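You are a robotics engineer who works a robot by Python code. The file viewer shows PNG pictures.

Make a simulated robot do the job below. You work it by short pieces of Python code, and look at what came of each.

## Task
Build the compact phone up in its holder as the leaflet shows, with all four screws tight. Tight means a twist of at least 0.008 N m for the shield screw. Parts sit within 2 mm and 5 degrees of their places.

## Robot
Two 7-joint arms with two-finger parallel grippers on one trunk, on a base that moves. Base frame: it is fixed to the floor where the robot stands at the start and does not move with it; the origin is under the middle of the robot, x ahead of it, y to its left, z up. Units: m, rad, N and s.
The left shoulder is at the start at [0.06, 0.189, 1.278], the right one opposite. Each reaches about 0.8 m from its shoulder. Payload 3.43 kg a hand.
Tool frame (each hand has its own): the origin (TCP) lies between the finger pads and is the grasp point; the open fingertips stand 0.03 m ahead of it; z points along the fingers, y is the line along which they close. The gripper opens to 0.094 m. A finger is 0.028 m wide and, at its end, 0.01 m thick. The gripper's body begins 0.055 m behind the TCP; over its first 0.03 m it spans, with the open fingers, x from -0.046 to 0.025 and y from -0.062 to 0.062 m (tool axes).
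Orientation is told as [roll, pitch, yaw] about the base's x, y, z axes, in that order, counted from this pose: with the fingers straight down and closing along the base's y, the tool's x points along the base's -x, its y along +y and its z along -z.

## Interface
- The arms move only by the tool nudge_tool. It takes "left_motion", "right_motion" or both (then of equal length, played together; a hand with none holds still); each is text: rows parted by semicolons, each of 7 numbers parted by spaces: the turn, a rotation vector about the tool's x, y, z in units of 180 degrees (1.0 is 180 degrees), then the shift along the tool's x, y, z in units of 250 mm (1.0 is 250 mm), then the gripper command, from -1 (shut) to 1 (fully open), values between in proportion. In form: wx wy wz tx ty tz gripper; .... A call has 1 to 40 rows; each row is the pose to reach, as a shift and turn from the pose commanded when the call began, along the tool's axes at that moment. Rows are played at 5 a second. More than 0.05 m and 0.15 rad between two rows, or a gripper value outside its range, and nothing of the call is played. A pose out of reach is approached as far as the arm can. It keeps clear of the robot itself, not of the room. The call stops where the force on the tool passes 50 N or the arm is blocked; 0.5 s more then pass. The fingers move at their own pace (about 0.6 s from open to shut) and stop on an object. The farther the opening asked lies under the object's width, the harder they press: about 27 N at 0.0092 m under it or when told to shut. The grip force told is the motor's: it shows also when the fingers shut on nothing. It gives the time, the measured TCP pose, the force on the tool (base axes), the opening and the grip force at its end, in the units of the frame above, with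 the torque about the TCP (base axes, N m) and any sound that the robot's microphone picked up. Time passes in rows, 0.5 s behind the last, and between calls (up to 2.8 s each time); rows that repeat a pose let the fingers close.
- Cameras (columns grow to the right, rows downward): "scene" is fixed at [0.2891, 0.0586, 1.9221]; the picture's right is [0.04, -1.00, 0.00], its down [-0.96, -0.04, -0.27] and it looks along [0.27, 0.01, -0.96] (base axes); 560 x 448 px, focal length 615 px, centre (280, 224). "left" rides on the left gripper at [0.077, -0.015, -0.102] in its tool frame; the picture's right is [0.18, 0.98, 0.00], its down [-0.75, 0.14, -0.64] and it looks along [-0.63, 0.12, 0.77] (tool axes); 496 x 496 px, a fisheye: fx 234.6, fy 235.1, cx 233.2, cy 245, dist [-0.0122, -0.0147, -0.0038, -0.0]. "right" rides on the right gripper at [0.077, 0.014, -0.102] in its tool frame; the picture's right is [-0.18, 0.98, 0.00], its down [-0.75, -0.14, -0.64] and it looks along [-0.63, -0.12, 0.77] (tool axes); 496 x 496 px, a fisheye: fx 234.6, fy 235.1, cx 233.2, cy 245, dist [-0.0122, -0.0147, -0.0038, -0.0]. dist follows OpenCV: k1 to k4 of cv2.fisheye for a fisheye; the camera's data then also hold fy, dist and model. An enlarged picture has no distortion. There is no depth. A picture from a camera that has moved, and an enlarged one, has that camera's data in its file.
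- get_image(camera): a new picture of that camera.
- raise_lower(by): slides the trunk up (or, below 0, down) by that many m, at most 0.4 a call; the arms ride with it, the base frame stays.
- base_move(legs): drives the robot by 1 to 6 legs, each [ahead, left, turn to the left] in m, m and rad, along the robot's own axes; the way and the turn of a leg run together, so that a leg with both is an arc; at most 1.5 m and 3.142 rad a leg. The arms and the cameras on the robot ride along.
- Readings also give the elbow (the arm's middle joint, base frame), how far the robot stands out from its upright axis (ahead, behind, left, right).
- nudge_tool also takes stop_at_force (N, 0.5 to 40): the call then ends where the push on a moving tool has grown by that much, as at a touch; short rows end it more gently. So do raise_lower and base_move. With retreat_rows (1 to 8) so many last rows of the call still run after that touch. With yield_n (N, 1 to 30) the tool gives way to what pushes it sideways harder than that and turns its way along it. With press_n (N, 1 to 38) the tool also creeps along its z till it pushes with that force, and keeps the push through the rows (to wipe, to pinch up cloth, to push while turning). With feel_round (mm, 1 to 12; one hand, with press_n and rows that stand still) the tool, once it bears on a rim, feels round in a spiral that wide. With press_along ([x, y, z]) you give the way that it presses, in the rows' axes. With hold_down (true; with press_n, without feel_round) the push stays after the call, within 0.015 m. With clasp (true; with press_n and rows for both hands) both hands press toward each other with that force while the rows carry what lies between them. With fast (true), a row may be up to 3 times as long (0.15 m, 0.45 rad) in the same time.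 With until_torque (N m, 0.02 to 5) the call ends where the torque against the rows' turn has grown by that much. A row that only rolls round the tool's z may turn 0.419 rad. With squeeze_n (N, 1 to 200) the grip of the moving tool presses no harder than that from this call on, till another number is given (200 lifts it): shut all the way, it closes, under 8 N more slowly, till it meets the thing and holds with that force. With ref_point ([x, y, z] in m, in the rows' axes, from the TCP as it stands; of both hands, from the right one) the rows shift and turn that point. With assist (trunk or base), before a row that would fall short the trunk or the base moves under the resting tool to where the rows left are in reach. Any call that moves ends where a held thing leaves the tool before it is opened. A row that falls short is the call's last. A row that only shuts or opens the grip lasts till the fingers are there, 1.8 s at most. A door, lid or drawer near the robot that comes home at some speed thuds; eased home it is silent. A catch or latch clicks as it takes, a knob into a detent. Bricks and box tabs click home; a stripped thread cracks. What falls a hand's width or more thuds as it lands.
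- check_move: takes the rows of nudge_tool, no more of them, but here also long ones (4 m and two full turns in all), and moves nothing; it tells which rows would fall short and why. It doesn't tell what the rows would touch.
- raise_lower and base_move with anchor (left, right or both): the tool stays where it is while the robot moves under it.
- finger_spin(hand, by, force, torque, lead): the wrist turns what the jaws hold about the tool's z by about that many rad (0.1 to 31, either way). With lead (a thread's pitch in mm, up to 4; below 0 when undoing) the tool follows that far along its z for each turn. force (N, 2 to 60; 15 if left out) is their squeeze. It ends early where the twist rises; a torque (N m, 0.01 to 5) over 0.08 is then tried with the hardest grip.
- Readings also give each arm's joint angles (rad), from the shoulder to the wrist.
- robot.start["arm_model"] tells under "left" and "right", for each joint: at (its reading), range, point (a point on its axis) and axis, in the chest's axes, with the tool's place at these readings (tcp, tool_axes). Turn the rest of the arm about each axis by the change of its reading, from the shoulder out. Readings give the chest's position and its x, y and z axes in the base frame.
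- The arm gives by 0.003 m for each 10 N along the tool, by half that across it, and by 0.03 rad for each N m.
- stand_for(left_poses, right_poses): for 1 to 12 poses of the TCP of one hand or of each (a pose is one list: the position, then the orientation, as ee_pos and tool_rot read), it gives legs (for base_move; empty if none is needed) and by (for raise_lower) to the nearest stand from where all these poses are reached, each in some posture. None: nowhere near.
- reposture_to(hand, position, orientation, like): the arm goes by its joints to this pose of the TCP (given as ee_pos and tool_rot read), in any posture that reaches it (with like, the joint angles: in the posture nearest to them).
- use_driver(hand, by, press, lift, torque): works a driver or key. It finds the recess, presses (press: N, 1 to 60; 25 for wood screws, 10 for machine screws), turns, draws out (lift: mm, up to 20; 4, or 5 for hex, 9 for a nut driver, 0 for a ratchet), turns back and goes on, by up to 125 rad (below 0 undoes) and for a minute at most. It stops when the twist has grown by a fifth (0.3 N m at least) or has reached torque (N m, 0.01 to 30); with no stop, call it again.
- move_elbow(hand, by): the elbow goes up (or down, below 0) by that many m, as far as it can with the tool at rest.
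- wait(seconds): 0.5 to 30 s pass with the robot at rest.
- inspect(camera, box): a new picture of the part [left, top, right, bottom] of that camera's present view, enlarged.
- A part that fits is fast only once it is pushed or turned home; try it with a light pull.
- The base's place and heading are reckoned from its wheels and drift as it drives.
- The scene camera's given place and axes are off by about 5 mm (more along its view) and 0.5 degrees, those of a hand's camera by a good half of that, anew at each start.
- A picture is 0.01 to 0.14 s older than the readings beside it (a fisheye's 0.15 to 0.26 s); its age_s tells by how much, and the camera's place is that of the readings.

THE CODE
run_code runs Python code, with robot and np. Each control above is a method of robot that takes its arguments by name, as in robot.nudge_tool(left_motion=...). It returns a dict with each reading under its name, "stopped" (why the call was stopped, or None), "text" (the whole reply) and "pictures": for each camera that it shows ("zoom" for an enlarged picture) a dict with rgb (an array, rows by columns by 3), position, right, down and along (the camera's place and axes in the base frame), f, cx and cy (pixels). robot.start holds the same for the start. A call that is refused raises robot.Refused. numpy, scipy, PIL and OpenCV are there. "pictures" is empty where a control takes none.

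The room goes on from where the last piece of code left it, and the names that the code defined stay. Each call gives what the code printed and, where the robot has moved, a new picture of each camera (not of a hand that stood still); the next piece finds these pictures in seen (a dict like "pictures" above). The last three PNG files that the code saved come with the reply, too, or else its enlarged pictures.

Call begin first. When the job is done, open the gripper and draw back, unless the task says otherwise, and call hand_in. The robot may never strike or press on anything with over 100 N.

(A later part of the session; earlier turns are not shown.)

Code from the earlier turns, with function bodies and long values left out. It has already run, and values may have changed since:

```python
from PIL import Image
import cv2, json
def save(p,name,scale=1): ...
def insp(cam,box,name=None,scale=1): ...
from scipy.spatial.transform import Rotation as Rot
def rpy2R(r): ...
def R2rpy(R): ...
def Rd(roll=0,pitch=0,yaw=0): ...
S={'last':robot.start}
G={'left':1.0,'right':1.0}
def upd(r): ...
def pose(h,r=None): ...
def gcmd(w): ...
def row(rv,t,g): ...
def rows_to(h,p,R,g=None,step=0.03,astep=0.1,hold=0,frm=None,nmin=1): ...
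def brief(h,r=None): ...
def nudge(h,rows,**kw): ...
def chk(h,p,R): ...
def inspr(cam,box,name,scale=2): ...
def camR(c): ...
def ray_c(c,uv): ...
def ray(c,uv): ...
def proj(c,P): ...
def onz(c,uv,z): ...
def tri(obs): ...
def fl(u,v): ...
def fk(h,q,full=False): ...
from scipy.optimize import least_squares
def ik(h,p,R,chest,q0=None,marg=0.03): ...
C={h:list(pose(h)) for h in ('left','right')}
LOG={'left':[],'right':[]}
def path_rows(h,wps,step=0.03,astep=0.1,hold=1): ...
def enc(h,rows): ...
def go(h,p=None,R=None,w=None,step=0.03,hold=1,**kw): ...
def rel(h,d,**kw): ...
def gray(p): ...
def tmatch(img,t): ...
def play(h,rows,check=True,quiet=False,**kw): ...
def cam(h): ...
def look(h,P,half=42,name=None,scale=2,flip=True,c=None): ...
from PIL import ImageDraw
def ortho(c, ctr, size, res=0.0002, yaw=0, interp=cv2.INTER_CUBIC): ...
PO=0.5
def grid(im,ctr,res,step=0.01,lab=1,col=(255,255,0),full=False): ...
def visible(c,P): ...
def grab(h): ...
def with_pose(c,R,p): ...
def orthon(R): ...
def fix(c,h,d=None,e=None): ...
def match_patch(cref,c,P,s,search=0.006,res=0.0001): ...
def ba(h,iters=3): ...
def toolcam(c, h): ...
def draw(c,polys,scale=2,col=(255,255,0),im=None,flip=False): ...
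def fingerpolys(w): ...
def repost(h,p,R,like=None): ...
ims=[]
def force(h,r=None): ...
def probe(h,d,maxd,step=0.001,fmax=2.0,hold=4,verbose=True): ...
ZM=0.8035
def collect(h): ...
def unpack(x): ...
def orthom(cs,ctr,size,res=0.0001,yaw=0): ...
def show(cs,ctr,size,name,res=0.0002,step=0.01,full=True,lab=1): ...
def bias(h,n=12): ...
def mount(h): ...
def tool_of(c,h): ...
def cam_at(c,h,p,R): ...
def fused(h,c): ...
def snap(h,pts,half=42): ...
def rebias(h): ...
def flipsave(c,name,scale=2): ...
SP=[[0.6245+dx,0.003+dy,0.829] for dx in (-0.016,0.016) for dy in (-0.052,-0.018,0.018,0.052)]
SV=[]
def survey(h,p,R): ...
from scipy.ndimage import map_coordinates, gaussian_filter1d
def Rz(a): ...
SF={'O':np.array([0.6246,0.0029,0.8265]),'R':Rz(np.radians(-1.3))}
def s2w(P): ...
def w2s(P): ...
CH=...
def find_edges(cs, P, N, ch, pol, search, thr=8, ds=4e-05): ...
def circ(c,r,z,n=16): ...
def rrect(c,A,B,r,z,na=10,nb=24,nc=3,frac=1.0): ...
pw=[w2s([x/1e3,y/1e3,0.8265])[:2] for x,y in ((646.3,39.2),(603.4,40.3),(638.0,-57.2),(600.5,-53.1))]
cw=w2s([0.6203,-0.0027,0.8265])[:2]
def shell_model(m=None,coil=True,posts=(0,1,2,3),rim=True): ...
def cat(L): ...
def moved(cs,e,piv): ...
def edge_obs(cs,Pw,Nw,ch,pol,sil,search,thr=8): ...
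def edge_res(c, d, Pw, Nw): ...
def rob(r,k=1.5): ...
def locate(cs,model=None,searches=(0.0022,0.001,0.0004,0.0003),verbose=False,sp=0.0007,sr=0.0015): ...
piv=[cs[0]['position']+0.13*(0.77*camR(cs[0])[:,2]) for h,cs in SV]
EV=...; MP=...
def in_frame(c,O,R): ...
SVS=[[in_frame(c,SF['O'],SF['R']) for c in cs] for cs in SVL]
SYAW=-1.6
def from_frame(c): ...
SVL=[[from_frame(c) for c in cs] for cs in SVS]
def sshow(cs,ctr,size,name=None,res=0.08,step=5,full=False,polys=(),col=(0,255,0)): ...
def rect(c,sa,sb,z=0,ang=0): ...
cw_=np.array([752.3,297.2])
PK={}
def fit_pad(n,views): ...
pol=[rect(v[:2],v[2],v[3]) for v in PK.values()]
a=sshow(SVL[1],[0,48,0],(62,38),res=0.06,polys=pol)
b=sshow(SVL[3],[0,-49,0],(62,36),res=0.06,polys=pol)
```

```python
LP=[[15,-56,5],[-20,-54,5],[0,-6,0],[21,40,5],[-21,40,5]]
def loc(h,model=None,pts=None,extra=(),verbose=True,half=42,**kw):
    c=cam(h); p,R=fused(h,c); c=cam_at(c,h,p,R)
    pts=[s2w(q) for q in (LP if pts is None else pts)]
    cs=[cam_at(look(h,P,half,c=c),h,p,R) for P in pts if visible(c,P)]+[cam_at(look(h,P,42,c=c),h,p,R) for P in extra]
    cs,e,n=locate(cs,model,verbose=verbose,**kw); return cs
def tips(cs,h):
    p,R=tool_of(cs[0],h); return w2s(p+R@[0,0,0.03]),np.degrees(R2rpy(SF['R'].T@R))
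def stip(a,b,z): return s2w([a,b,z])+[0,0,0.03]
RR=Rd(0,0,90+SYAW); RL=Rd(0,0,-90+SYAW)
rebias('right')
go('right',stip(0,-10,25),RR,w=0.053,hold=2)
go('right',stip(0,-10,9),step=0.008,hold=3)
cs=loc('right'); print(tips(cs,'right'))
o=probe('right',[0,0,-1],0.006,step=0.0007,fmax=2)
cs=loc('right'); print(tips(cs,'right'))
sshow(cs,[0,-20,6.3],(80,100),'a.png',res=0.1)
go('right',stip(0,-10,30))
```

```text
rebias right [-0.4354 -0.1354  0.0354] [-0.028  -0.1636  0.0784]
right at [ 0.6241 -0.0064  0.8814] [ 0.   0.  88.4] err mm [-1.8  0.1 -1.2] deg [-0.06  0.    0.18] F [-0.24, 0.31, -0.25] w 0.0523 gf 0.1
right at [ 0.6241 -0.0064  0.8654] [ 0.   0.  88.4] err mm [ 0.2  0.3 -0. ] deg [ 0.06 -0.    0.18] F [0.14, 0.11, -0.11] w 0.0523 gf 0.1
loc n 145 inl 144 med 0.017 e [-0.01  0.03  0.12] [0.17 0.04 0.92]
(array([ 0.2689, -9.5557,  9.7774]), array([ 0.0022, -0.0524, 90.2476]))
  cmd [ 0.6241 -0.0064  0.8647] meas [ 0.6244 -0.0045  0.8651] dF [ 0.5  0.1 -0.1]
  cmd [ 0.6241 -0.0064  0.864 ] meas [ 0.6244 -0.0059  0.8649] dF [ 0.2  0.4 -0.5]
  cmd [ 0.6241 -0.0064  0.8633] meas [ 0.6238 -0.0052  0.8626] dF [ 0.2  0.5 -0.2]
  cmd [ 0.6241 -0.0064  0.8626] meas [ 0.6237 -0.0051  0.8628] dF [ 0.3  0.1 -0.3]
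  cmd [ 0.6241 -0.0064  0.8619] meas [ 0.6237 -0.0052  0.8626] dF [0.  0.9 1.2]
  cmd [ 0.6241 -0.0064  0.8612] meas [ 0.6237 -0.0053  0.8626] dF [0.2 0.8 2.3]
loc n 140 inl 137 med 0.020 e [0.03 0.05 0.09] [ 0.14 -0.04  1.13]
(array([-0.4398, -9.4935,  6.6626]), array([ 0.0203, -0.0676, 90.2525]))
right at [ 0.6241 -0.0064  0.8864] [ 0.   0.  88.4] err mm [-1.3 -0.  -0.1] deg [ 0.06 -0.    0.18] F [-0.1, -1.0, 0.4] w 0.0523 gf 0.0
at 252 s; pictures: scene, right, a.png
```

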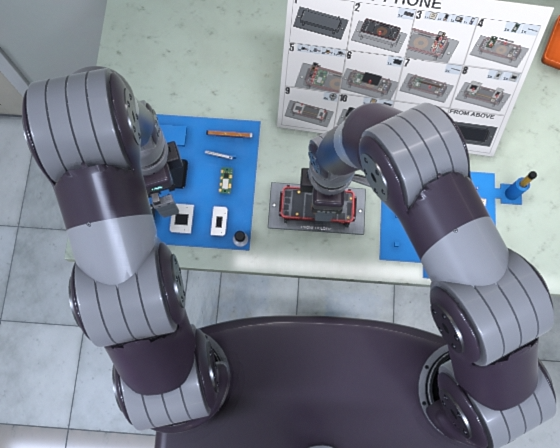

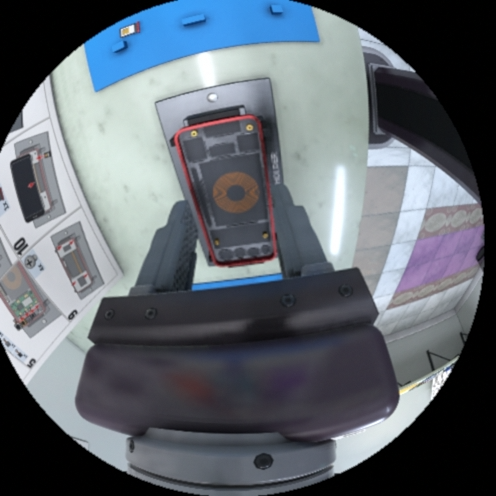

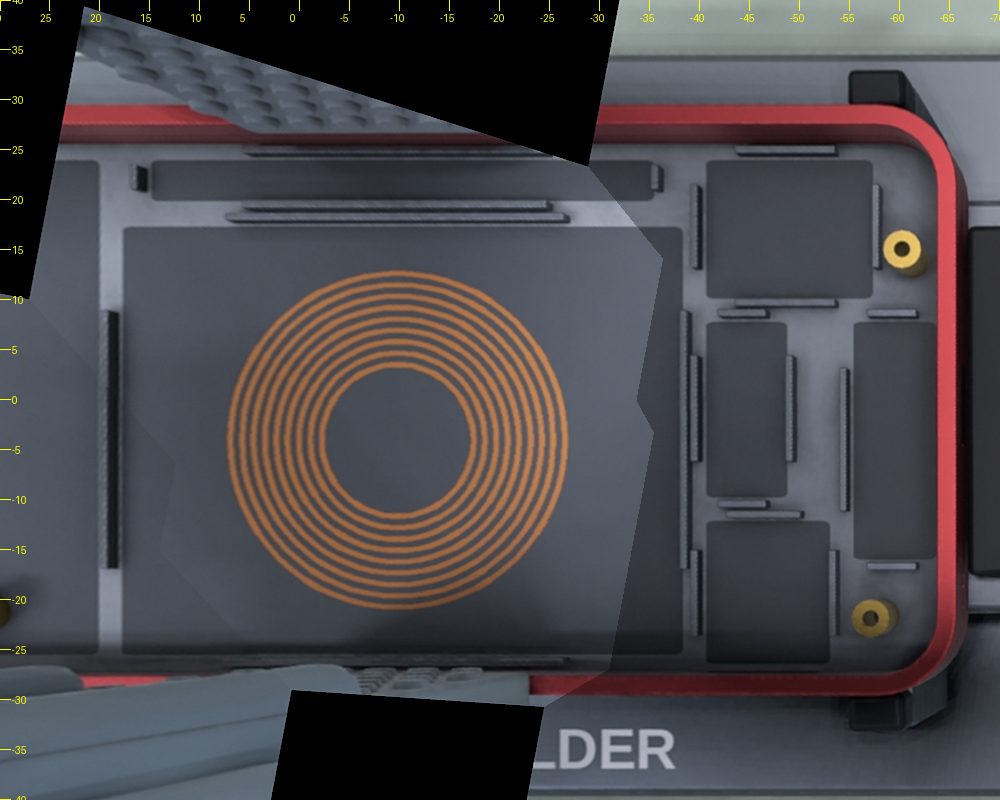

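```python
TIPZ={'right':0.03036,'left':0.030}
go('right',[0.62,-0.12,0.92],w=0.094,quiet=True)
PW=dict(silver=[0.658,-0.2353,0.808],spk=[0.607,-0.192,0.8075],vib=[0.612,-0.2315,0.807],port=[0.614,-0.273,0.8047],cage=[0.6504,-0.3075,0.8065],ear=[0.557,-0.2976,0.8147],front=[0.558,-0.2465,0.815],gold=[0.559,-0.195,0.815],sim=[0.669,-0.163,0.805])
go('right',[0.635,-0.18,0.875],RR,hold=3)
T1=snap('right',[PW[n] for n in ('silver','spk','vib','port','cage')])
go('right',[0.60,-0.24,0.92],Rd(0,0,30),quiet=True)
go('right',[0.60,-0.25,0.875],Rd(0,-35,0),hold=3)
print(S['last']['right_joint angles'])
T2=snap('right',[[0.61,-0.21,0.805],[0.63,-0.29,0.805],[0.665,-0.2,0.805],[0.558,-0.22,0.812],[0.558,-0.28,0.812]])
save(np.vstack([np.hstack([cv2.resize(c['rgb'][::-1,::-1],None,fx=1.3,fy=1.3,interpolation=cv2.INTER_CUBIC) for c in T2[i:i+2]]) for i in (0,3)]),'b.png')
ims=[show(T1,PW[n],0.032,None,0.00008,0.005,full=False) for n in ('silver','spk','vib','port','cage')]
save(np.vstack([np.hstack(ims[:3]),np.hstack(ims[3:]+[0*ims[0]])]),'a.png')
```

```text
right at [ 0.635 -0.18   0.875] [ 0.   0.  88.4] err mm [ 1.3 -0.8  0.1] deg [0.06 0.11 0.06] F [0.21, -0.67, -0.13] w 0.0941 gf 0.2
Traceback (most recent call last):
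  File "code39", line 8, in <module>
    go('right',[0.60,-0.25,0.875],Rd(0,-35,0),hold=3)
    ~~^^^^^^^^^^^^^^^^^^^^^^^^^^^^^^^^^^^^^^^^^^^^^^^
  File "code14", line 37, in go
    return play(h,path_rows(h,[(p,R,None if w is None else gcmd(w))],step=step,hold=hold),**kw)
  File "code15", line 18, in play
    if 'every row is in reach' not in t: raise RuntimeError(t)
                                         ^^^^^^^^^^^^^^^^^^^^^
RuntimeError: right hand would fall short: row 8, 9, 10, 11 (row 8: joint 3, 7 at its end (1 is at the shoulder); short by 0.006 m and 0.105 rad; another posture of the arm reaches the last pose; with assist the robot looks for a place from which the rows are in reach)
at 258 s; pictures: scene, right, 786_zoom.png, 787_zoom.png, 788_zoom.png
```

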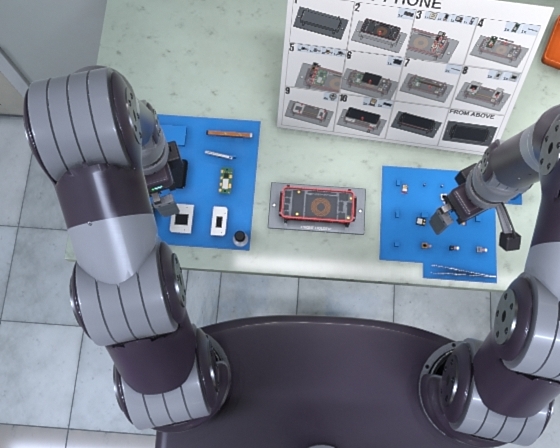

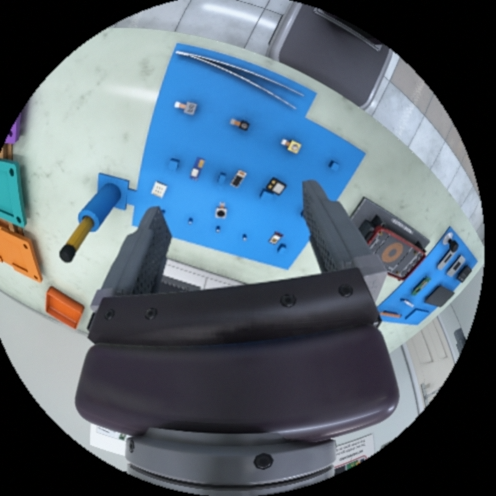

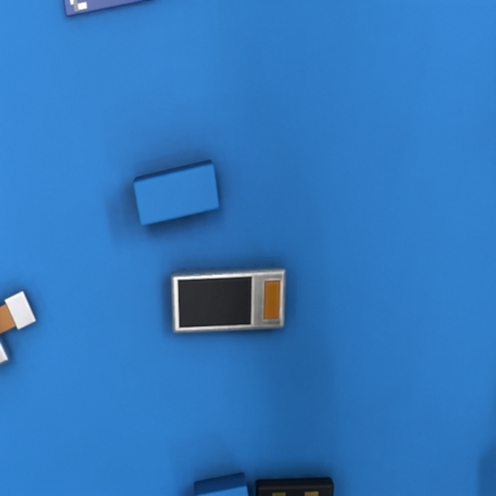

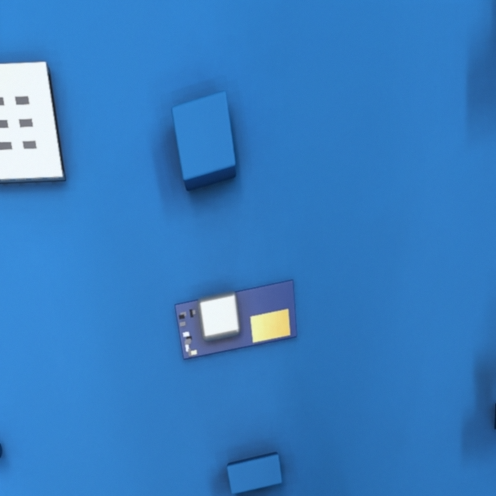

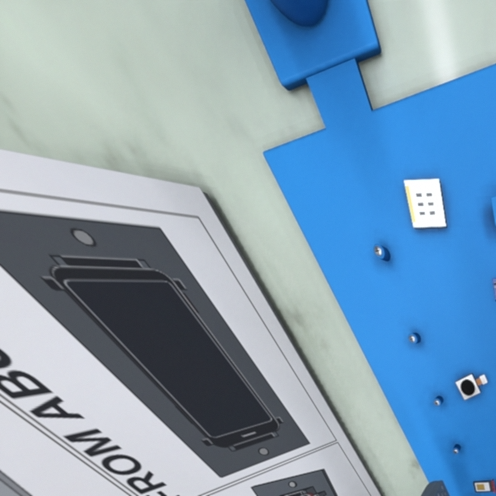

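```python
def look(h,P,half=42,name=None,scale=2,flip=True,c=None):
    c=c or cam(h); u,v=proj(c,P)
    W,H=(560,448) if h=='scene' else (496,496)
    hx,hy=(half*1.25,half) if h=='scene' else (half,half)
    if h!='scene':
        for _ in range(100):
            if np.hypot(abs(u-233)+hx,abs(v-245)+hy)<250: break
            u=233+(u-233)*0.985; v=245+(v-245)*0.985
    u=np.clip(u,hx,W-hx); v=np.clip(v,hy,H-hy)
    z=insp(h,[round(u-hx),round(v-hy),round(u+hx),round(v+hy)])
    if name: save(np.ascontiguousarray(z['rgb'][::-1,::-1]) if (flip and h!='scene') else z['rgb'],name,scale)
    return z
def vview(c,P,size,px=400):
    # upright pinhole view centred on P, 'size' metres wide at P
    if not isinstance(c,dict):
        def marg(k):
            u,v=proj(k,P); return min(u,v,k['rgb'].shape[1]-u,k['rgb'].shape[0]-v)
        c=max(c,key=marg)
    P=np.array(P,float); a=P-c['position']; dist=np.linalg.norm(a); a/=dist
    r=np.cross(a,[0,0,1.]); r/=np.linalg.norm(r); dn=np.cross(a,r)
    if np.isscalar(size): size=(size,size)
    W=px; H=int(px*size[1]/size[0]); f=px*dist/size[0]
    U,V=np.meshgrid(np.arange(W)+0.5-W/2,np.arange(H)+0.5-H/2)
    uv=proj(c,c['position']+a*f+U[...,None]*r+V[...,None]*dn).astype(np.float32)
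    return dict(rgb=cv2.remap(c['rgb'],uv[...,0]-PO,uv[...,1]-PO,cv2.INTER_CUBIC),position=c['position'],right=r,down=dn,along=a,f=f,cx=W/2,cy=H/2)
def tile(ims,n):
    ims=[i['rgb'] if isinstance(i,dict) else np.array(i) for i in ims]
    while len(ims)%n: ims.append(0*ims[0])
    return np.vstack([np.hstack(ims[i:i+n]) for i in range(0,len(ims),n)])
go('right',[0.60,-0.24,0.92],Rd(0,0,0),quiet=True)
go('right',[0.60,-0.24,0.865],Rd(0,-18,0),hold=3)
print(S['last']['right_joint angles'])
T2=snap('right',list(PW.values()))
vs=[vview(T2,PW[n],0.032,400) for n in PW]
print([(n,round(np.degrees(np.arccos(-v['along'][2])),1)) for n,v in zip(PW,vs)])
save(tile(vs,3),'b.png')
save(tile([show(T1,PW[n],0.032,None,0.00008,0.005,full=False) for n in ('silver','spk','vib','port')],2),'a.png')
```

```text
NOTE ['right hand out of reach, approached as far as the arm can: row 4 (row 4: joint 3 at its end (1 is at the shoulder); short by 0.005 m and 0.035 rad)']
right at [ 0.6   -0.24   0.865] [ -0. -18.   0.] err mm [ 1.1 -0.5  4.4] deg [ 0.22  1.9  -0.1 ] F [0.3, 0.8, 0.3] w 0.0941 gf 0.0
[0.213, -0.173, 1.677, 1.337, 1.203, 0.068, -1.403]
[('silver', np.float64(49.8)), ('spk', np.float64(40.0)), ('vib', np.float64(40.1)), ('port', np.float64(42.3)), ('cage', np.float64(51.6)), ('ear', np.float64(36.2)), ('front', np.float64(27.0)), ('gold', np.float64(28.1)), ('sim', np.float64(52.6))]
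at 262 s; pictures: scene, right, b.png, a.png
```

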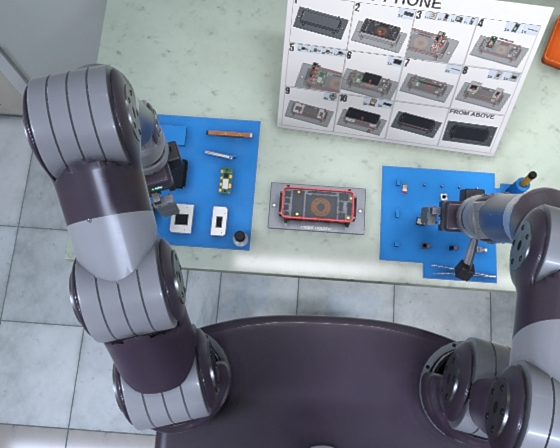

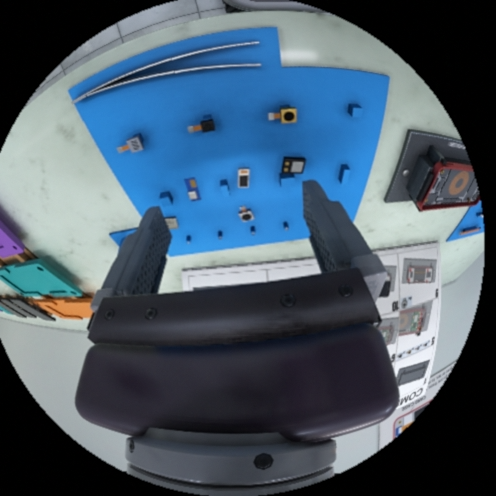

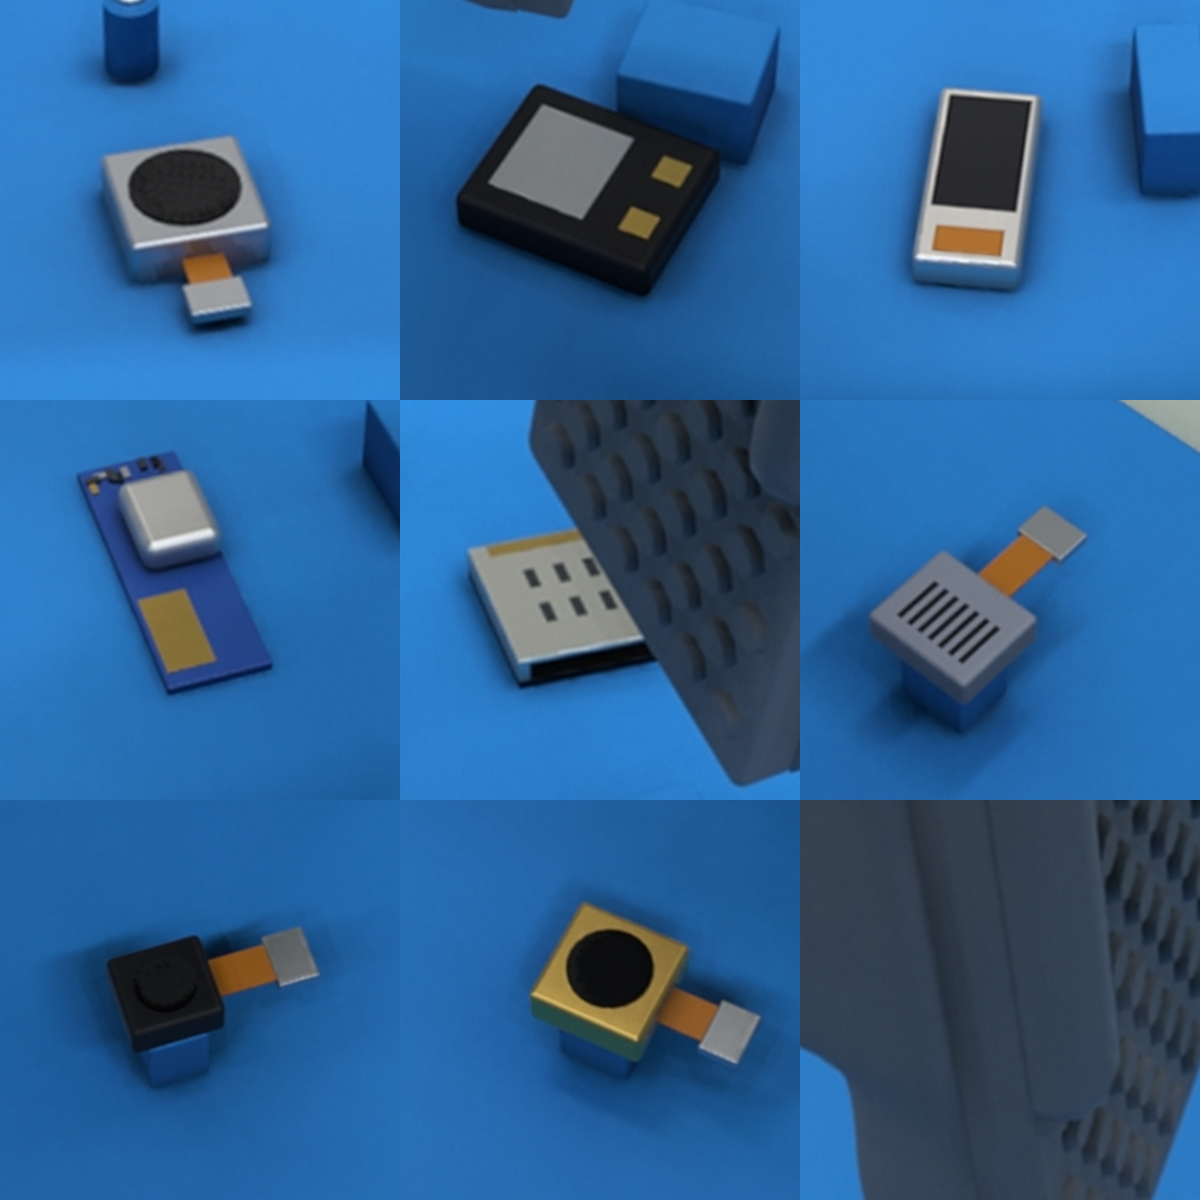

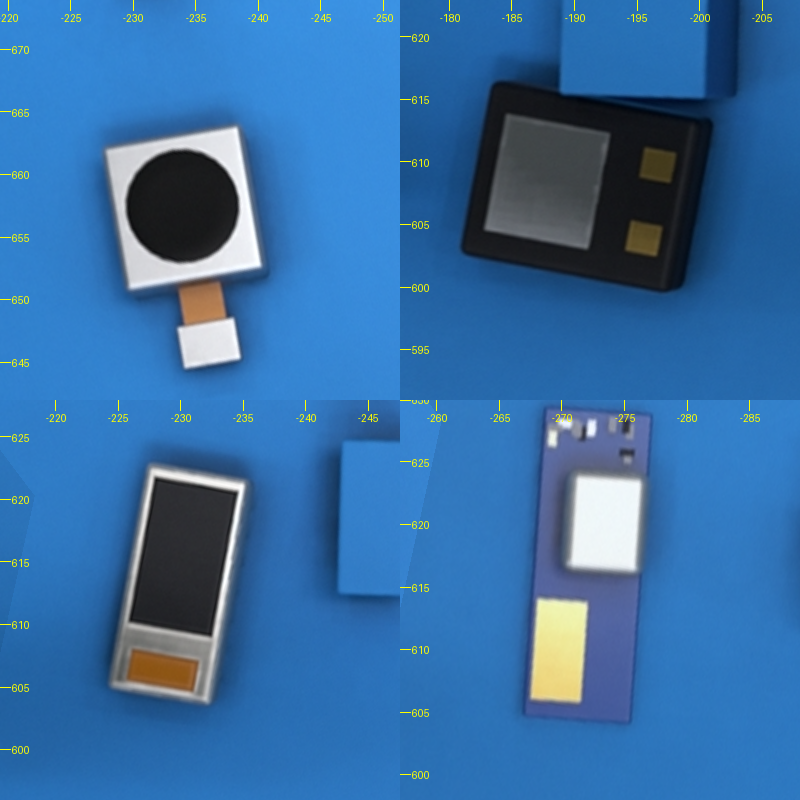

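```python
def play(h,rows,check=True,quiet=False,**kw):
    for k in range(0,len(rows),40):
        ch=rows[k:k+40]; e=enc(h,ch)
        if check:
            t=robot.check_move(**{h+'_motion':';'.join(e)})['text']
            if 'every row is in reach' not in t: raise RuntimeError(t)
        r=nudge(h,e,**kw)
        extra=[l for l in r['text'].split('\n') if not l.startswith(('time','left_','right_','trunk','robot x','stands','chest','right joints allow','left joints allow'))]
        if extra: print('NOTE',extra)
        if r['stopped'] or 'press_n' in kw or 'yield_n' in kw:
            C[h]=list(pose(h,r)); LOG[h]=[]; G[h]=ch[-1][2]; print('resync',r['stopped']); brief(h); return r
        C[h]=[ch[-1][0].copy(),ch[-1][1].copy()]; G[h]=ch[-1][2]
        if any('out of reach' in l for l in extra):
            pm,Rm=pose(h,r)
            if np.linalg.norm(pm-C[h][0])>0.003 or Rot.from_matrix(Rm@C[h][1].T).magnitude()>0.015:
                C[h]=[pm,Rm]; LOG[h]=[]; raise RuntimeError('fell short')
    pm,Rm=pose(h,r); LOG[h].append((C[h][0].copy(),C[h][1].copy(),pm,Rm))
    if not quiet: print(h,'at',C[h][0],np.degrees(R2rpy(C[h][1])).round(1),'err',((pm-C[h][0])*1e3).round(1),np.degrees(Rot.from_matrix(Rm@C[h][1].T).as_rotvec()).round(1),'F',r.get(h+'_mean force',r[h+'_force']),'w',r[h+'_gripper_width'],'gf',r[h+'_gripper_force'])
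    return r
C['right']=list(pose('right')); LOG['right']=[]
go('right',[0.60,-0.22,0.96],Rd(0,0,0))
print(S['last']['right_joint angles'])
go('right',[0.62,-0.2,0.95],Rd(0,0,20)); print(S['last']['right_joint angles'])
```

```text
Traceback (most recent call last):
  File "code41", line 22, in <module>
    go('right',[0.60,-0.22,0.96],Rd(0,0,0))
    ~~^^^^^^^^^^^^^^^^^^^^^^^^^^^^^^^^^^^^^
  File "code14", line 37, in go
    return play(h,path_rows(h,[(p,R,None if w is None else gcmd(w))],step=step,hold=hold),**kw)
  File "code41", line 7, in play
    if 'every row is in reach' not in t: raise RuntimeError(t)
                                         ^^^^^^^^^^^^^^^^^^^^^
RuntimeError: right hand would fall short: row 3 (row 3: the arm can't take that pose from this posture; short by 0.004 m and 0.017 rad; another posture of the arm reaches the last pose; with assist the robot looks for a place from which the rows are in reach)
at 262 s; pictures: scene
```

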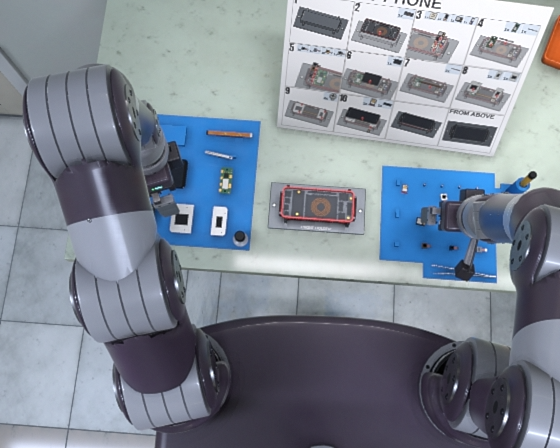

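```python
go('right',[0.60,-0.22,0.99])
print(S['last']['right_joint angles'])
repost('right',[0.60,-0.22,0.99],Rd(0,0,0),like=[0.1,0.45,0.2,2.1,0,0.4,-0.1])
go('right',[0.64,-0.22,0.93],Rd(0,0,0),quiet=True)
go('right',[0.70,-0.255,0.88],Rd(0,0,0),hold=3); print(S['last']['right_joint angles'])
T3=snap('right',[PW[n] for n in ('silver','spk','vib','port','cage')])
go('right',[0.64,-0.26,0.88],Rd(0,0,0),hold=3); print(S['last']['right_joint angles'])
T4=snap('right',list(PW.values()))
print(T3[0]['position'],T4[0]['position'])
save(tile([show(T3,PW[n],0.032,None,0.00008,0.005,full=False) for n in ('spk','cage','port')]+[show(T4,PW[n],0.032,None,0.00008,0.005,full=False) for n in ('gold','front','ear')],3),'a.png')
```

```text
right at [ 0.6  -0.22  0.99] [  0.2 -16.1  -0.2] err [ 0.5  0.8 -0.7] [0. 0. 0.] F [0.6, -0.1, 0.2] w 0.0941 gf 0.0
[0.133, -0.031, 0.775, 2.096, 1.093, 0.047, -1.216]
right t=264.6 p [ 0.6003 -0.2191  0.9895] rpy [ 0.29 -0.29 -0.06] F [0.0, -0.3, -0.1] w 0.0941 gf 0.0 stopped None
[0.106, 0.332, 0.34, 2.14, 0.014, 0.325, -0.12]
right at [ 0.7   -0.255  0.88 ] [0. 0. 0.] err [0.1 0.3 0.5] [ 0.2 -0.  -0.1] F [0.67, -0.43, -0.23] w 0.0941 gf 0.1
[0.168, 0.829, 0.318, 1.641, 0.01, 0.353, -0.178]
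right at [ 0.64 -0.26  0.88] [0. 0. 0.] err [ 0.7 -0.8 -0.2] [ 0.2 -0.  -0.1] F [-0.12, -0.01, 0.14] w 0.0941 gf 0.1
[0.209, 0.709, 0.417, 1.833, 0.021, 0.182, -0.232]
[ 0.6203 -0.2386  0.9836] [ 0.5609 -0.2436  0.9828]
at 268 s; pictures: scene, right, a.png
```

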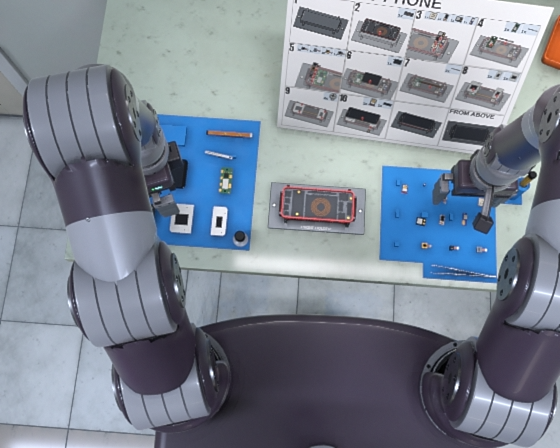

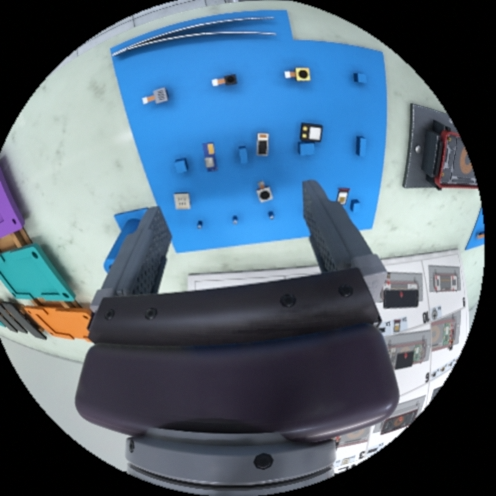

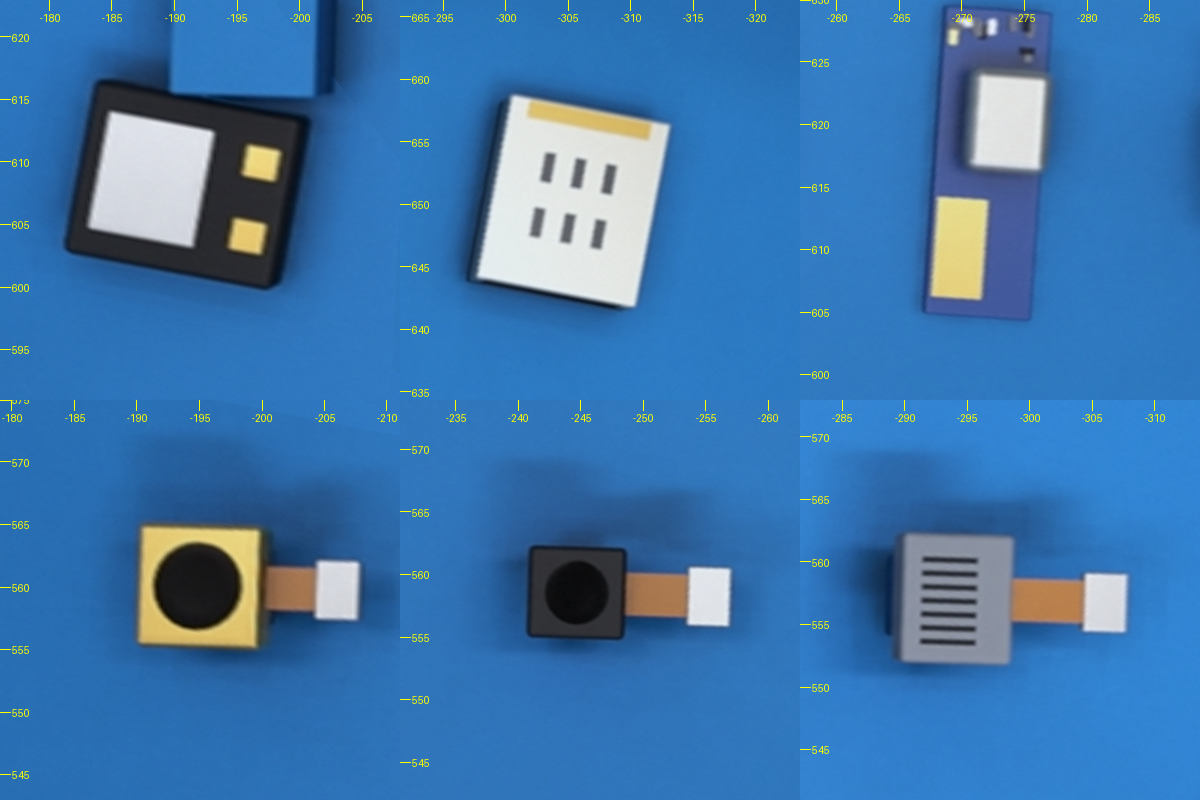

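```python
CH['any']=np.zeros(3)
def find_edges(cs,P,N,ch,pol,search,thr=8,ds=0.00004):
    s=np.arange(-search-5*ds,search+5.01*ds,ds); Q=P[:,None,:]+s[None,:,None]*N[:,None,:]
    best=np.full(len(P),2.0); prof=np.zeros((len(P),len(s),3)); sc=np.zeros(len(P))
    for c in cs:
        uv=proj(c,Q); hh,ww=c['rgb'].shape[:2]
        m=np.minimum(np.minimum(uv[...,0],ww-uv[...,0]),np.minimum(uv[...,1],hh-uv[...,1])).min(1); k=m>best
        if k.any():
            prof[k]=cv2.remap(np.float32(c['rgb']),np.float32(uv[k,:,0]-PO),np.float32(uv[k,:,1]-PO),cv2.INTER_LINEAR); best[k]=m[k]
            sc[k]=np.linalg.norm(uv[k,-1]-uv[k,0],axis=1)/(s[-1]-s[0])
    g3=gaussian_filter1d(prof,2.5,axis=1,order=1,mode='nearest')*6.25
    W=np.array([CH[x] for x in ch]); g=np.einsum('nsc,nc->ns',g3,W)
    g=np.where(np.array(pol)[:,None]==0,np.abs(g),g*np.array(pol)[:,None])
    isany=np.array([x=='any' for x in ch]); g[isany]=np.linalg.norm(g3[isany],axis=2)/1.5
    gw=g*(1-0.5*(s/search)**2)[None]; j=np.argmax(gw[:,5:-5],1)+5; i=np.arange(len(P))
    a,b,c_=g[i,j-1],g[i,j],g[i,j+1]; den=a-2*b+c_; off=np.where(den<-1e-6,0.5*(a-c_)/np.minimum(den,-1e-6),9)
    ok=(best>2.0)&(b>thr)&(np.abs(off)<1.5)
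    X=P+(s[j]+np.clip(off,-1,1)*ds)[:,None]*N
    d=(X-cs[0]['position'])@camR(cs[0]); return d/np.linalg.norm(d,axis=1)[:,None],ok,sc
# feature: [kind, ca, cb, sa, sb, z, channel, polarity, silhouette]
PM={
'vib':dict(h=3.3,size=(18.4,8.5),f=[['r',0,0,18.4,8.5,-0.25,'any',0,1],['r',2.1,0,11.8,6.5,0.05,'lum',1,0],['r',-7.1,0,2.8,5.3,0.05,'gold',-1,0]]),
'spk':dict(h=3.7,size=(14.5,17.5),f=[['r',0,0,14.5,17.5,-0.25,'any',0,1],['r',0,2.8,9.5,8.5,0.05,'lum',-1,0],['r',3,-5.9,2.6,2.6,0.05,'gold',-1,0],['r',-3,-5.9,2.6,2.6,0.05,'gold',-1,0]]),
'cage':dict(h=2.7,size=(15,13),f=[['r',0,0,15,13,-0.1,'any',0,1],['r',6.8,0,1.3,9.8,0.02,'gold',-1,0]]+[['r',a,b,2.3,0.9,0.02,'lum',1,0] for a in (2.3,-2.2) for b in (-2.5,0,2.5)]),
'port':dict(h=0.8,size=(24.9,8.7),f=[['r',0,0,24.9,8.7,-0.05,'any',0,1],['r',-6.9,1.8,8.1,4.1,0.05,'gold',-1,0]]),
'silver':dict(h=4.0,size=(11.5,12),f=[['r',0,0,11.5,12,-0.2,'any',0,1],['c',0,0,9,9,0.15,'lum',1,0]]),
'gold':dict(h=4.0,size=(10,10),f=[['r',0,0,10,10,-0.2,'any',0,1],['c',0,0,7,7,0.15,'gold',1,0]]),
'front':dict(h=3.2,size=(7.5,8),f=[['r',0,0,7.5,8,-0.2,'any',0,1],['c',0,0,5,5,0.15,'lum',1,0]]),
'ear':dict(h=2.8,size=(10.5,9),f=[['r',0,0,10.5,9,-0.2,'any',0,1],['r',0,0.3,7.1,4.4,0.02,'lum',1,0]])}
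def feat_pts(f):
    k,ca,cb,sa,sb,z=f[:6]
    if k=='c': return circ((ca,cb),sa/2,z,20)+tuple(f[6:9])
    r=min(0.6,0.3*min(sa,sb)); n=lambda L:int(np.clip(L/1.2,2,16))
    return rrect((ca,cb),sa/2,sb/2,r,z,n(sa),n(sb),0,0.9)+tuple(f[6:9])
def part_model(n,fs=None): return cat([feat_pts(f) for f in (PM[n]['f'] if fs is None else fs)])
def xR(x): return Rz(np.radians(x[3]))@Rot.from_rotvec(np.radians([x[4],x[5],0])).as_matrix()
def part_w(x,P,N):
    R=xR(x); return s2w(P@R.T+x[:3]),N@R.T@SF['R'].T
def fit_part(n,views,x0,sig=(3,3,0.01,10,0.01,0.01),searches=(1.0,0.5,0.3,0.25),verbose=True,thr=6,fs=None):
    P,N,ch,pol,sil=part_model(n,fs); x0=np.array(list(x0)+[0]*(6-len(x0)),float); x=x0.copy()
    for se in searches:
        ob=[edge_obs(cs,*part_w(x,P,N),ch,pol,sil,se*1e-3,thr) for cs in views]; sg=max(se/8,0.05)*1e-3
        def res(x):
            Pw,Nw=part_w(x,P,N); return [edge_res(cs[0],d[ok],Pw[ok],Nw[ok]) for cs,(d,ok) in zip(views,ob)]
        s=least_squares(lambda x:np.r_[rob(np.concatenate(res(x))/sg),(x-x0)/np.array(sig)],x); x=s.x
    if verbose: print(n,'x',x.round(2),'inl',[(int((abs(r)<1e-4).sum()),len(r)) for r in res(x)],'sd',np.sqrt(np.diag(np.linalg.inv(s.jac.T@s.jac))).round(2))
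    return x
def part_polys(n,x,box=True):
    o=[]; R=xR(x)
    for f in PM[n]['f']:
        q=rect(f[1:3],f[3],f[4],f[5]) if f[0]=='r' else list(circ(f[1:3],f[3]/2,f[5],24)[0])+[circ(f[1:3],f[3]/2,f[5],24)[0][0]]
        o.append(np.array(q)@R.T+x[:3])
    return o
def refine_feats(n,cs,x):
    for f in PM[n]['f'][1:]:
        for se in (0.5,0.3):
            P,N,ch,pol,sil=part_model(n,[f]); d,ok=edge_obs(cs,*part_w(x,P,N),ch,pol,sil,se*1e-3,5); v0=np.array(f[1:5],float)
            def g(v):
                ff=[f[0],v[0],v[1],v[2],v[3] if f[0]=='r' else v[2]]+f[5:]
                Pn=P+[v[0]-v0[0],v[1]-v0[1],0]+N*([(v[2]-v0[2])/2,((v[3] if f[0]=='r' else v[2])-v0[3])/2,0])
                Pw,Nw=part_w(x,Pn,N); return np.r_[rob(edge_res(cs[0],d[ok],Pw[ok],Nw[ok])/5e-5),(v-v0)/0.5]
            v=least_squares(g,v0).x; f[1:5]=[round(float(t),2) for t in (v[0],v[1],v[2],v[3] if f[0]=='r' else v[2])]
    print([f[1:5] for f in PM[n]['f']])
ZMS=w2s([0.62,0,ZM])[2]; print(ZMS)
XP={}
for n,(xy,yaw,cs,ped) in dict(vib=((613.6,-230.3),-9.5,T3,0),spk=((608.4,-191.0),-10,T3,0),cage=((650.2,-305.4),-11,T3,0),port=((617,-272),-3.7,T3,0),silver=((657.5,-234.3),-80.5,T3,0),gold=((560.1,-195.1),-1.2,T4,8),front=((558.5,-244.7),-1.2,T4,8),ear=((557.1,-294.2),-1.2,T4,8)).items():
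    q=w2s([xy[0]/1e3,xy[1]/1e3,0]); x=fit_part(n,[cs],[q[0],q[1],ZMS+ped+PM[n]['h'],yaw-SYAW],fs=PM[n]['f'][:1]); refine_feats(n,cs,x); XP[n]=(x,cs)
save(tile([sshow(cs,x[:3],28,res=0.09,polys=part_polys(n,x),step=100) for n,(x,cs) in XP.items()],4),'a.png')
```

```text
-22.90000000000003
vib x [  -4.26 -234.74  -19.6    -8.42    0.      0.  ] inl [(17, 18)] sd [0.02 0.02 0.01 0.24 0.01 0.01]
[[0, 0, 18.4, 8.5], [1.91, 0.0, 11.83, 6.5], [-7.33, 0.0, 2.49, 5.3]]
spk x [ -10.68 -194.72  -19.2    -9.14   -0.     -0.  ] inl [(26, 26)] sd [0.01 0.02 0.01 0.14 0.01 0.01]
[[0, 0, 14.5, 17.5], [-0.18, 2.73, 9.5, 8.55], [2.77, -5.9, 2.6, 2.6], [-3.21, -5.79, 2.54, 2.54]]
cage x [  34.6  -308.23  -20.2    -9.25   -0.     -0.  ] inl [(22, 22)] sd [0.02 0.02 0.01 0.18 0.01 0.01]
[[0, 0, 15, 13], [6.65, -0.04, 1.45, 9.9], [2.22, -2.48, 2.34, 0.81], [2.23, 0.0, 2.33, 0.84], [2.23, 2.5, 2.35, 0.83], [-2.25, -2.48, 2.31, 0.83], [-2.26, 0.01, 2.33, 0.85], [-2.25, 2.49, 2.32, 0.83]]
port x [   0.02 -275.74  -22.1    -1.34    0.     -0.  ] inl [(20, 24)] sd [0.02 0.02 0.01 0.14 0.01 0.01]
[[0, 0, 24.9, 8.7], [-6.7, 1.87, 8.01, 4.07]]
silver x [  39.38 -237.22  -18.9   -78.71   -0.     -0.  ] inl [(19, 19)] sd [0.02 0.02 0.01 0.22 0.01 0.01]
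[[0, 0, 11.5, 12], [-0.41, 0.42, 8.99, 8.99]]
gold x [ -58.41 -200.66  -10.9    -0.26    0.      0.  ] inl [(16, 16)] sd [0.02 0.02 0.01 0.29 0.01 0.01]
[[0, 0, 10, 10], [-0.32, 0.34, 6.92, 6.92]]
front x [ -58.87 -249.98  -11.7    -0.1     0.     -0.  ] inl [(24, 24)] sd [0.02 0.02 0.01 0.36 0.01 0.01]
[[0, 0, 7.5, 8], [-0.01, -0.01, 5.06, 5.06]]
ear x [ -58.89 -299.58  -12.1     0.15    0.     -0.  ] inl [(13, 13)] sd [0.02 0.02 0.01 0.31 0.01 0.01]
[[0, 0, 10.5, 9], [-0.29, 0.58, 7.0, 4.43]]
at 268 s; pictures: a.png
```

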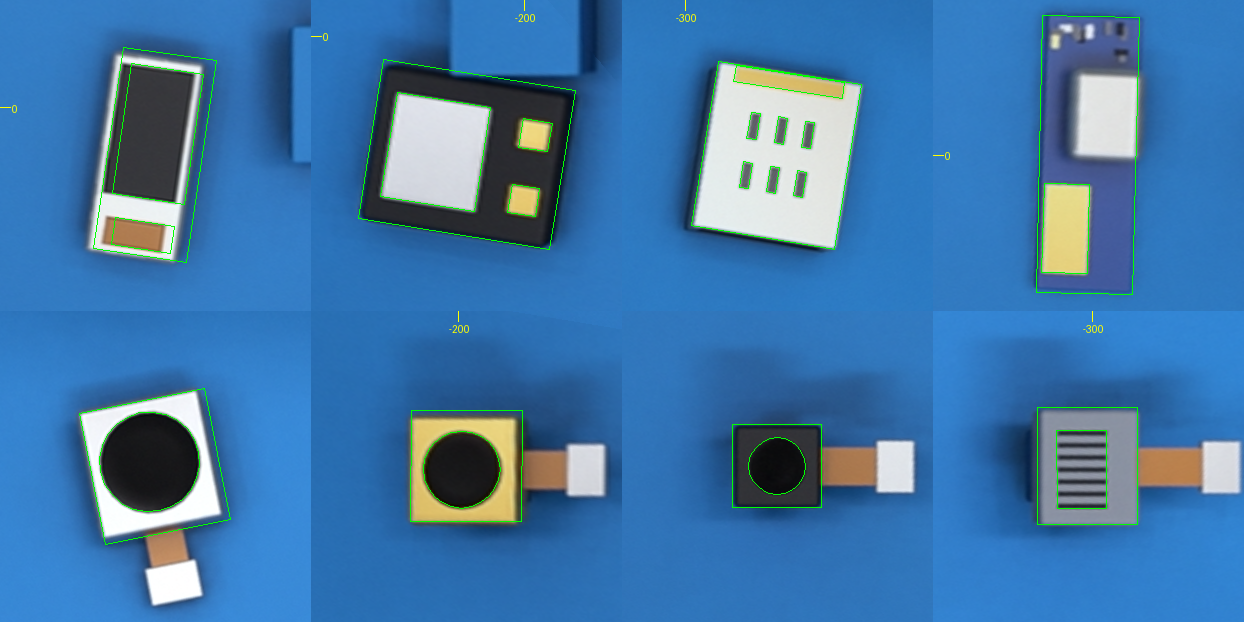

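```python
PM['vib']['f']=[['r',0,0,17.9,8.0,0,'any',0,0],['r',2.1,0,11.83,6.5,0.05,'lum',1,0],['r',-7.1,0,2.7,5.3,0.05,'gold',-1,0]]
PM['spk']['f']=[['r',0,0,14.3,17.3,-0.25,'blue',1,1],['r',0,2.75,9.5,8.55,0.05,'lum',-1,0],['r',3,-5.85,2.57,2.57,0.05,'gold',-1,0],['r',-3,-5.85,2.57,2.57,0.05,'gold',-1,0]]
PM['cage']['f']=[['r',0,0,14.8,12.8,0,'lum',-1,0],['r',6.65,0,1.45,9.9,0.02,'gold',-1,0]]+[['r',a,b,2.33,0.83,0.02,'lum',1,0] for a in (2.24,-2.24) for b in (-2.49,0,2.49)]
PM['silver']['f']=[['r',0,0,10.8,11.3,0,'any',0,0],['c',0,0,9,9,0.15,'lum',1,0]]
PM['gold']['f']=[['r',0,0,9.4,9.4,0,'any',0,0],['c',0,0,6.92,6.92,0.15,'gold',1,0]]
PM['ear']['f']=[['r',0,0,10.0,8.5,0,'any',0,0],['r',0,0.3,7.0,4.43,0.02,'lum',1,0]]
def fit_outline(n,cs,x):
    f=PM[n]['f'][0]; x=x.copy()
    for se in (0.5,0.3,0.3):
        P,N,ch,pol,sil=part_model(n,[f]); d,ok=edge_obs(cs,*part_w(x,P,N),ch,pol,sil*0,se*1e-3,5)
        def g(v):
            xx=x.copy(); xx[[0,1,3]]=v[:3]; Pw,Nw=part_w(xx,P+N*[(v[3]-f[3])/2,(v[4]-f[4])/2,0],N); return rob(edge_res(cs[0],d[ok],Pw[ok],Nw[ok])/5e-5)
        v=least_squares(g,np.r_[x[[0,1,3]],f[3:5]]).x; x[[0,1,3]]=v[:3]; f[3:5]=[round(float(t),2) for t in v[3:]]
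    return x
for n in ('vib','spk','cage','silver','gold','ear'):
    x,cs=XP[n]; x=x.copy()
    if n=='vib': x[1]+=0.7; x[0]-=0.2
    if n in('silver','gold','ear'): x[:3]+=xR(x)@[-0.35,0.35,0]
    x=fit_outline(n,cs,x); refine_feats(n,cs,x); XP[n]=(x,cs)
save(tile([sshow(cs,x[:3],24,res=0.06,polys=part_polys(n,x),step=100) for n,(x,cs) in XP.items() if n not in('port','front')],3),'a.png')
```

```text
[[0, 0, 17.79, 498.95], [2.1, 0.0, 11.83, 6.5], [-7.1, 0.0, 2.7, 5.3]]
[[0, 0, 44.16, 492.85], [0.0, 2.75, 9.5, 8.55], [3.0, -5.85, 2.57, 2.57], [-3.0, -5.85, 2.57, 2.57]]
[[0, 0, 14.95, 12.91], [6.65, -0.04, 1.45, 9.9], [2.23, -2.47, 2.34, 0.82], [2.23, 0.01, 2.34, 0.84], [2.23, 2.51, 2.35, 0.83], [-2.25, -2.48, 2.3, 0.83], [-2.26, 0.01, 2.32, 0.85], [-2.25, 2.49, 2.32, 0.83]]
[[0, 0, 10.67, 11.32], [-0.0, 0.12, 8.99, 8.99]]
[[0, 0, 9.28, 9.33], [0.04, 0.07, 6.93, 6.93]]
[[0, 0, 8.45, 1814.73], [0.0, 0.3, 7.0, 4.43]]
at 268 s; pictures: a.png
```

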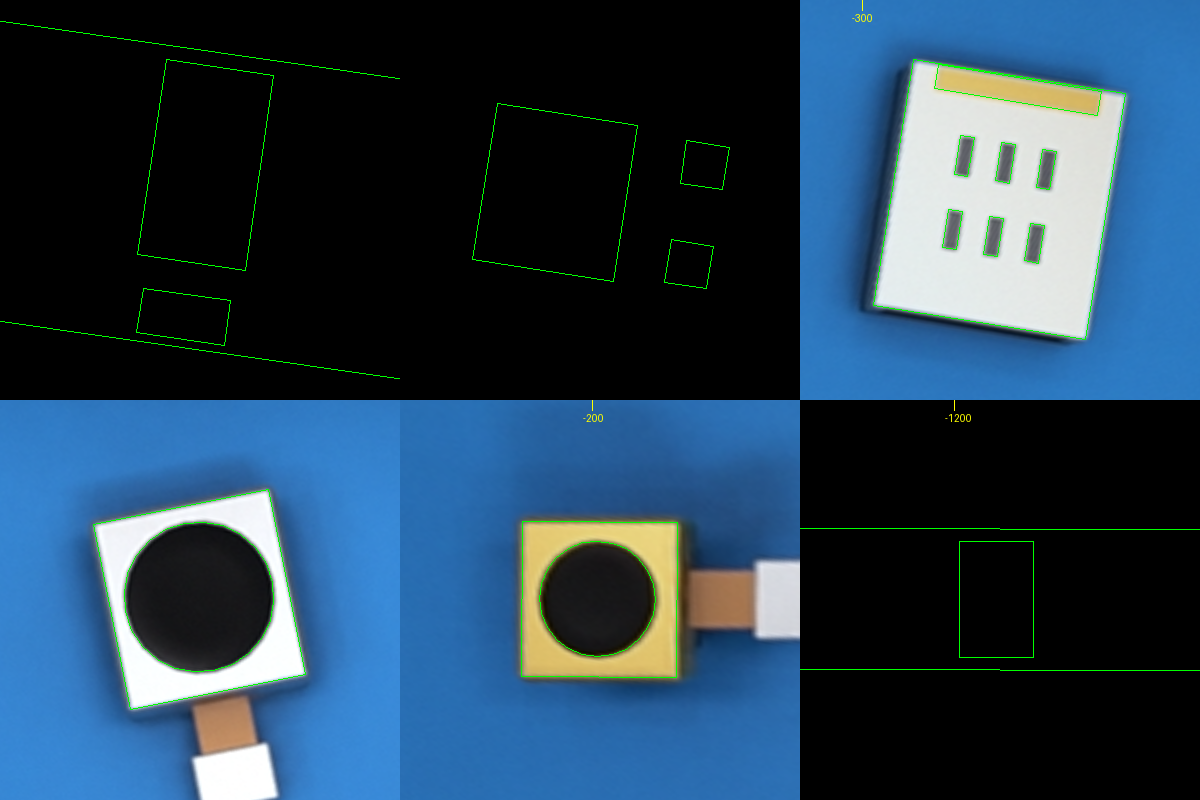

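```python
PM['vib']['f'][0][3:5]=[17.8,7.9]; PM['spk']['f'][0][3:5]=[14.3,17.3]; PM['ear']['f'][0][3:5]=[9.9,8.4]
PM['silver']['f'][1][1:3]=[0,0]; PM['gold']['f'][1][1:3]=[0,0]
X0={'vib':[-4.4,-234.0,-19.6,-8.4],'spk':[-10.85,-194.7,-19.2,-9.1],'ear':[-59.2,-299.3,-12.1,0.2]}
for n in X0:
    cs=XP[n][1]; x=fit_part(n,[cs],X0[n],fs=PM[n]['f'][1:],searches=(0.6,0.4,0.3)); refine_feats(n,cs,x); XP[n]=(x,cs)
def pview(n,cs,x,size=24,res=0.06,box=True,z=None):
    pol=part_polys(n,x)
    if box: pol=pol[1:]+[np.array(rect((0,0),*PM[n]['size'],-0.3))@xR(x).T+x[:3]]
    return sshow(cs,x[:3],size,res=res,polys=pol,step=1000)
save(tile([pview(n,XP[n][1],XP[n][0]) for n in X0]+[pview(n,T1,fit_part(n,[T1],XP[n][0]+[0,0.3,0,0,0,0],fs=PM[n]['f'][1:])) for n in ('vib','spk')],3),'a.png')
```

```text
vib x [  -4.32 -233.82  -19.6    -8.17    0.     -0.  ] inl [(31, 39)] sd [0.01 0.02 0.01 0.17 0.01 0.01]
[[0, 0, 17.8, 7.9], [2.1, -0.02, 11.81, 6.67], [-7.14, 0.0, 2.48, 5.36]]
spk x [ -10.87 -194.7   -19.2    -9.33   -0.     -0.  ] inl [(39, 39)] sd [0.01 0.01 0.01 0.13 0.01 0.01]
[[0, 0, 14.3, 17.3], [0.0, 2.74, 9.5, 8.56], [2.98, -5.76, 2.59, 2.53], [-3.0, -5.79, 2.54, 2.54]]
ear x [ -59.18 -299.3   -12.1    -0.39   -0.     -0.  ] inl [(12, 12)] sd [0.02 0.02 0.01 0.76 0.01 0.01]
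[[0, 0, 9.9, 8.4], [-0.0, 0.3, 7.0, 4.43]]
vib x [  -4.5  -233.58  -19.6    -8.54    0.     -0.  ] inl [(40, 40)] sd [0.01 0.01 0.01 0.16 0.01 0.01]
spk x [ -11.03 -194.34  -19.2    -9.37   -0.     -0.  ] inl [(43, 43)] sd [0.01 0.01 0.01 0.13 0.01 0.01]
at 268 s; pictures: a.png
```

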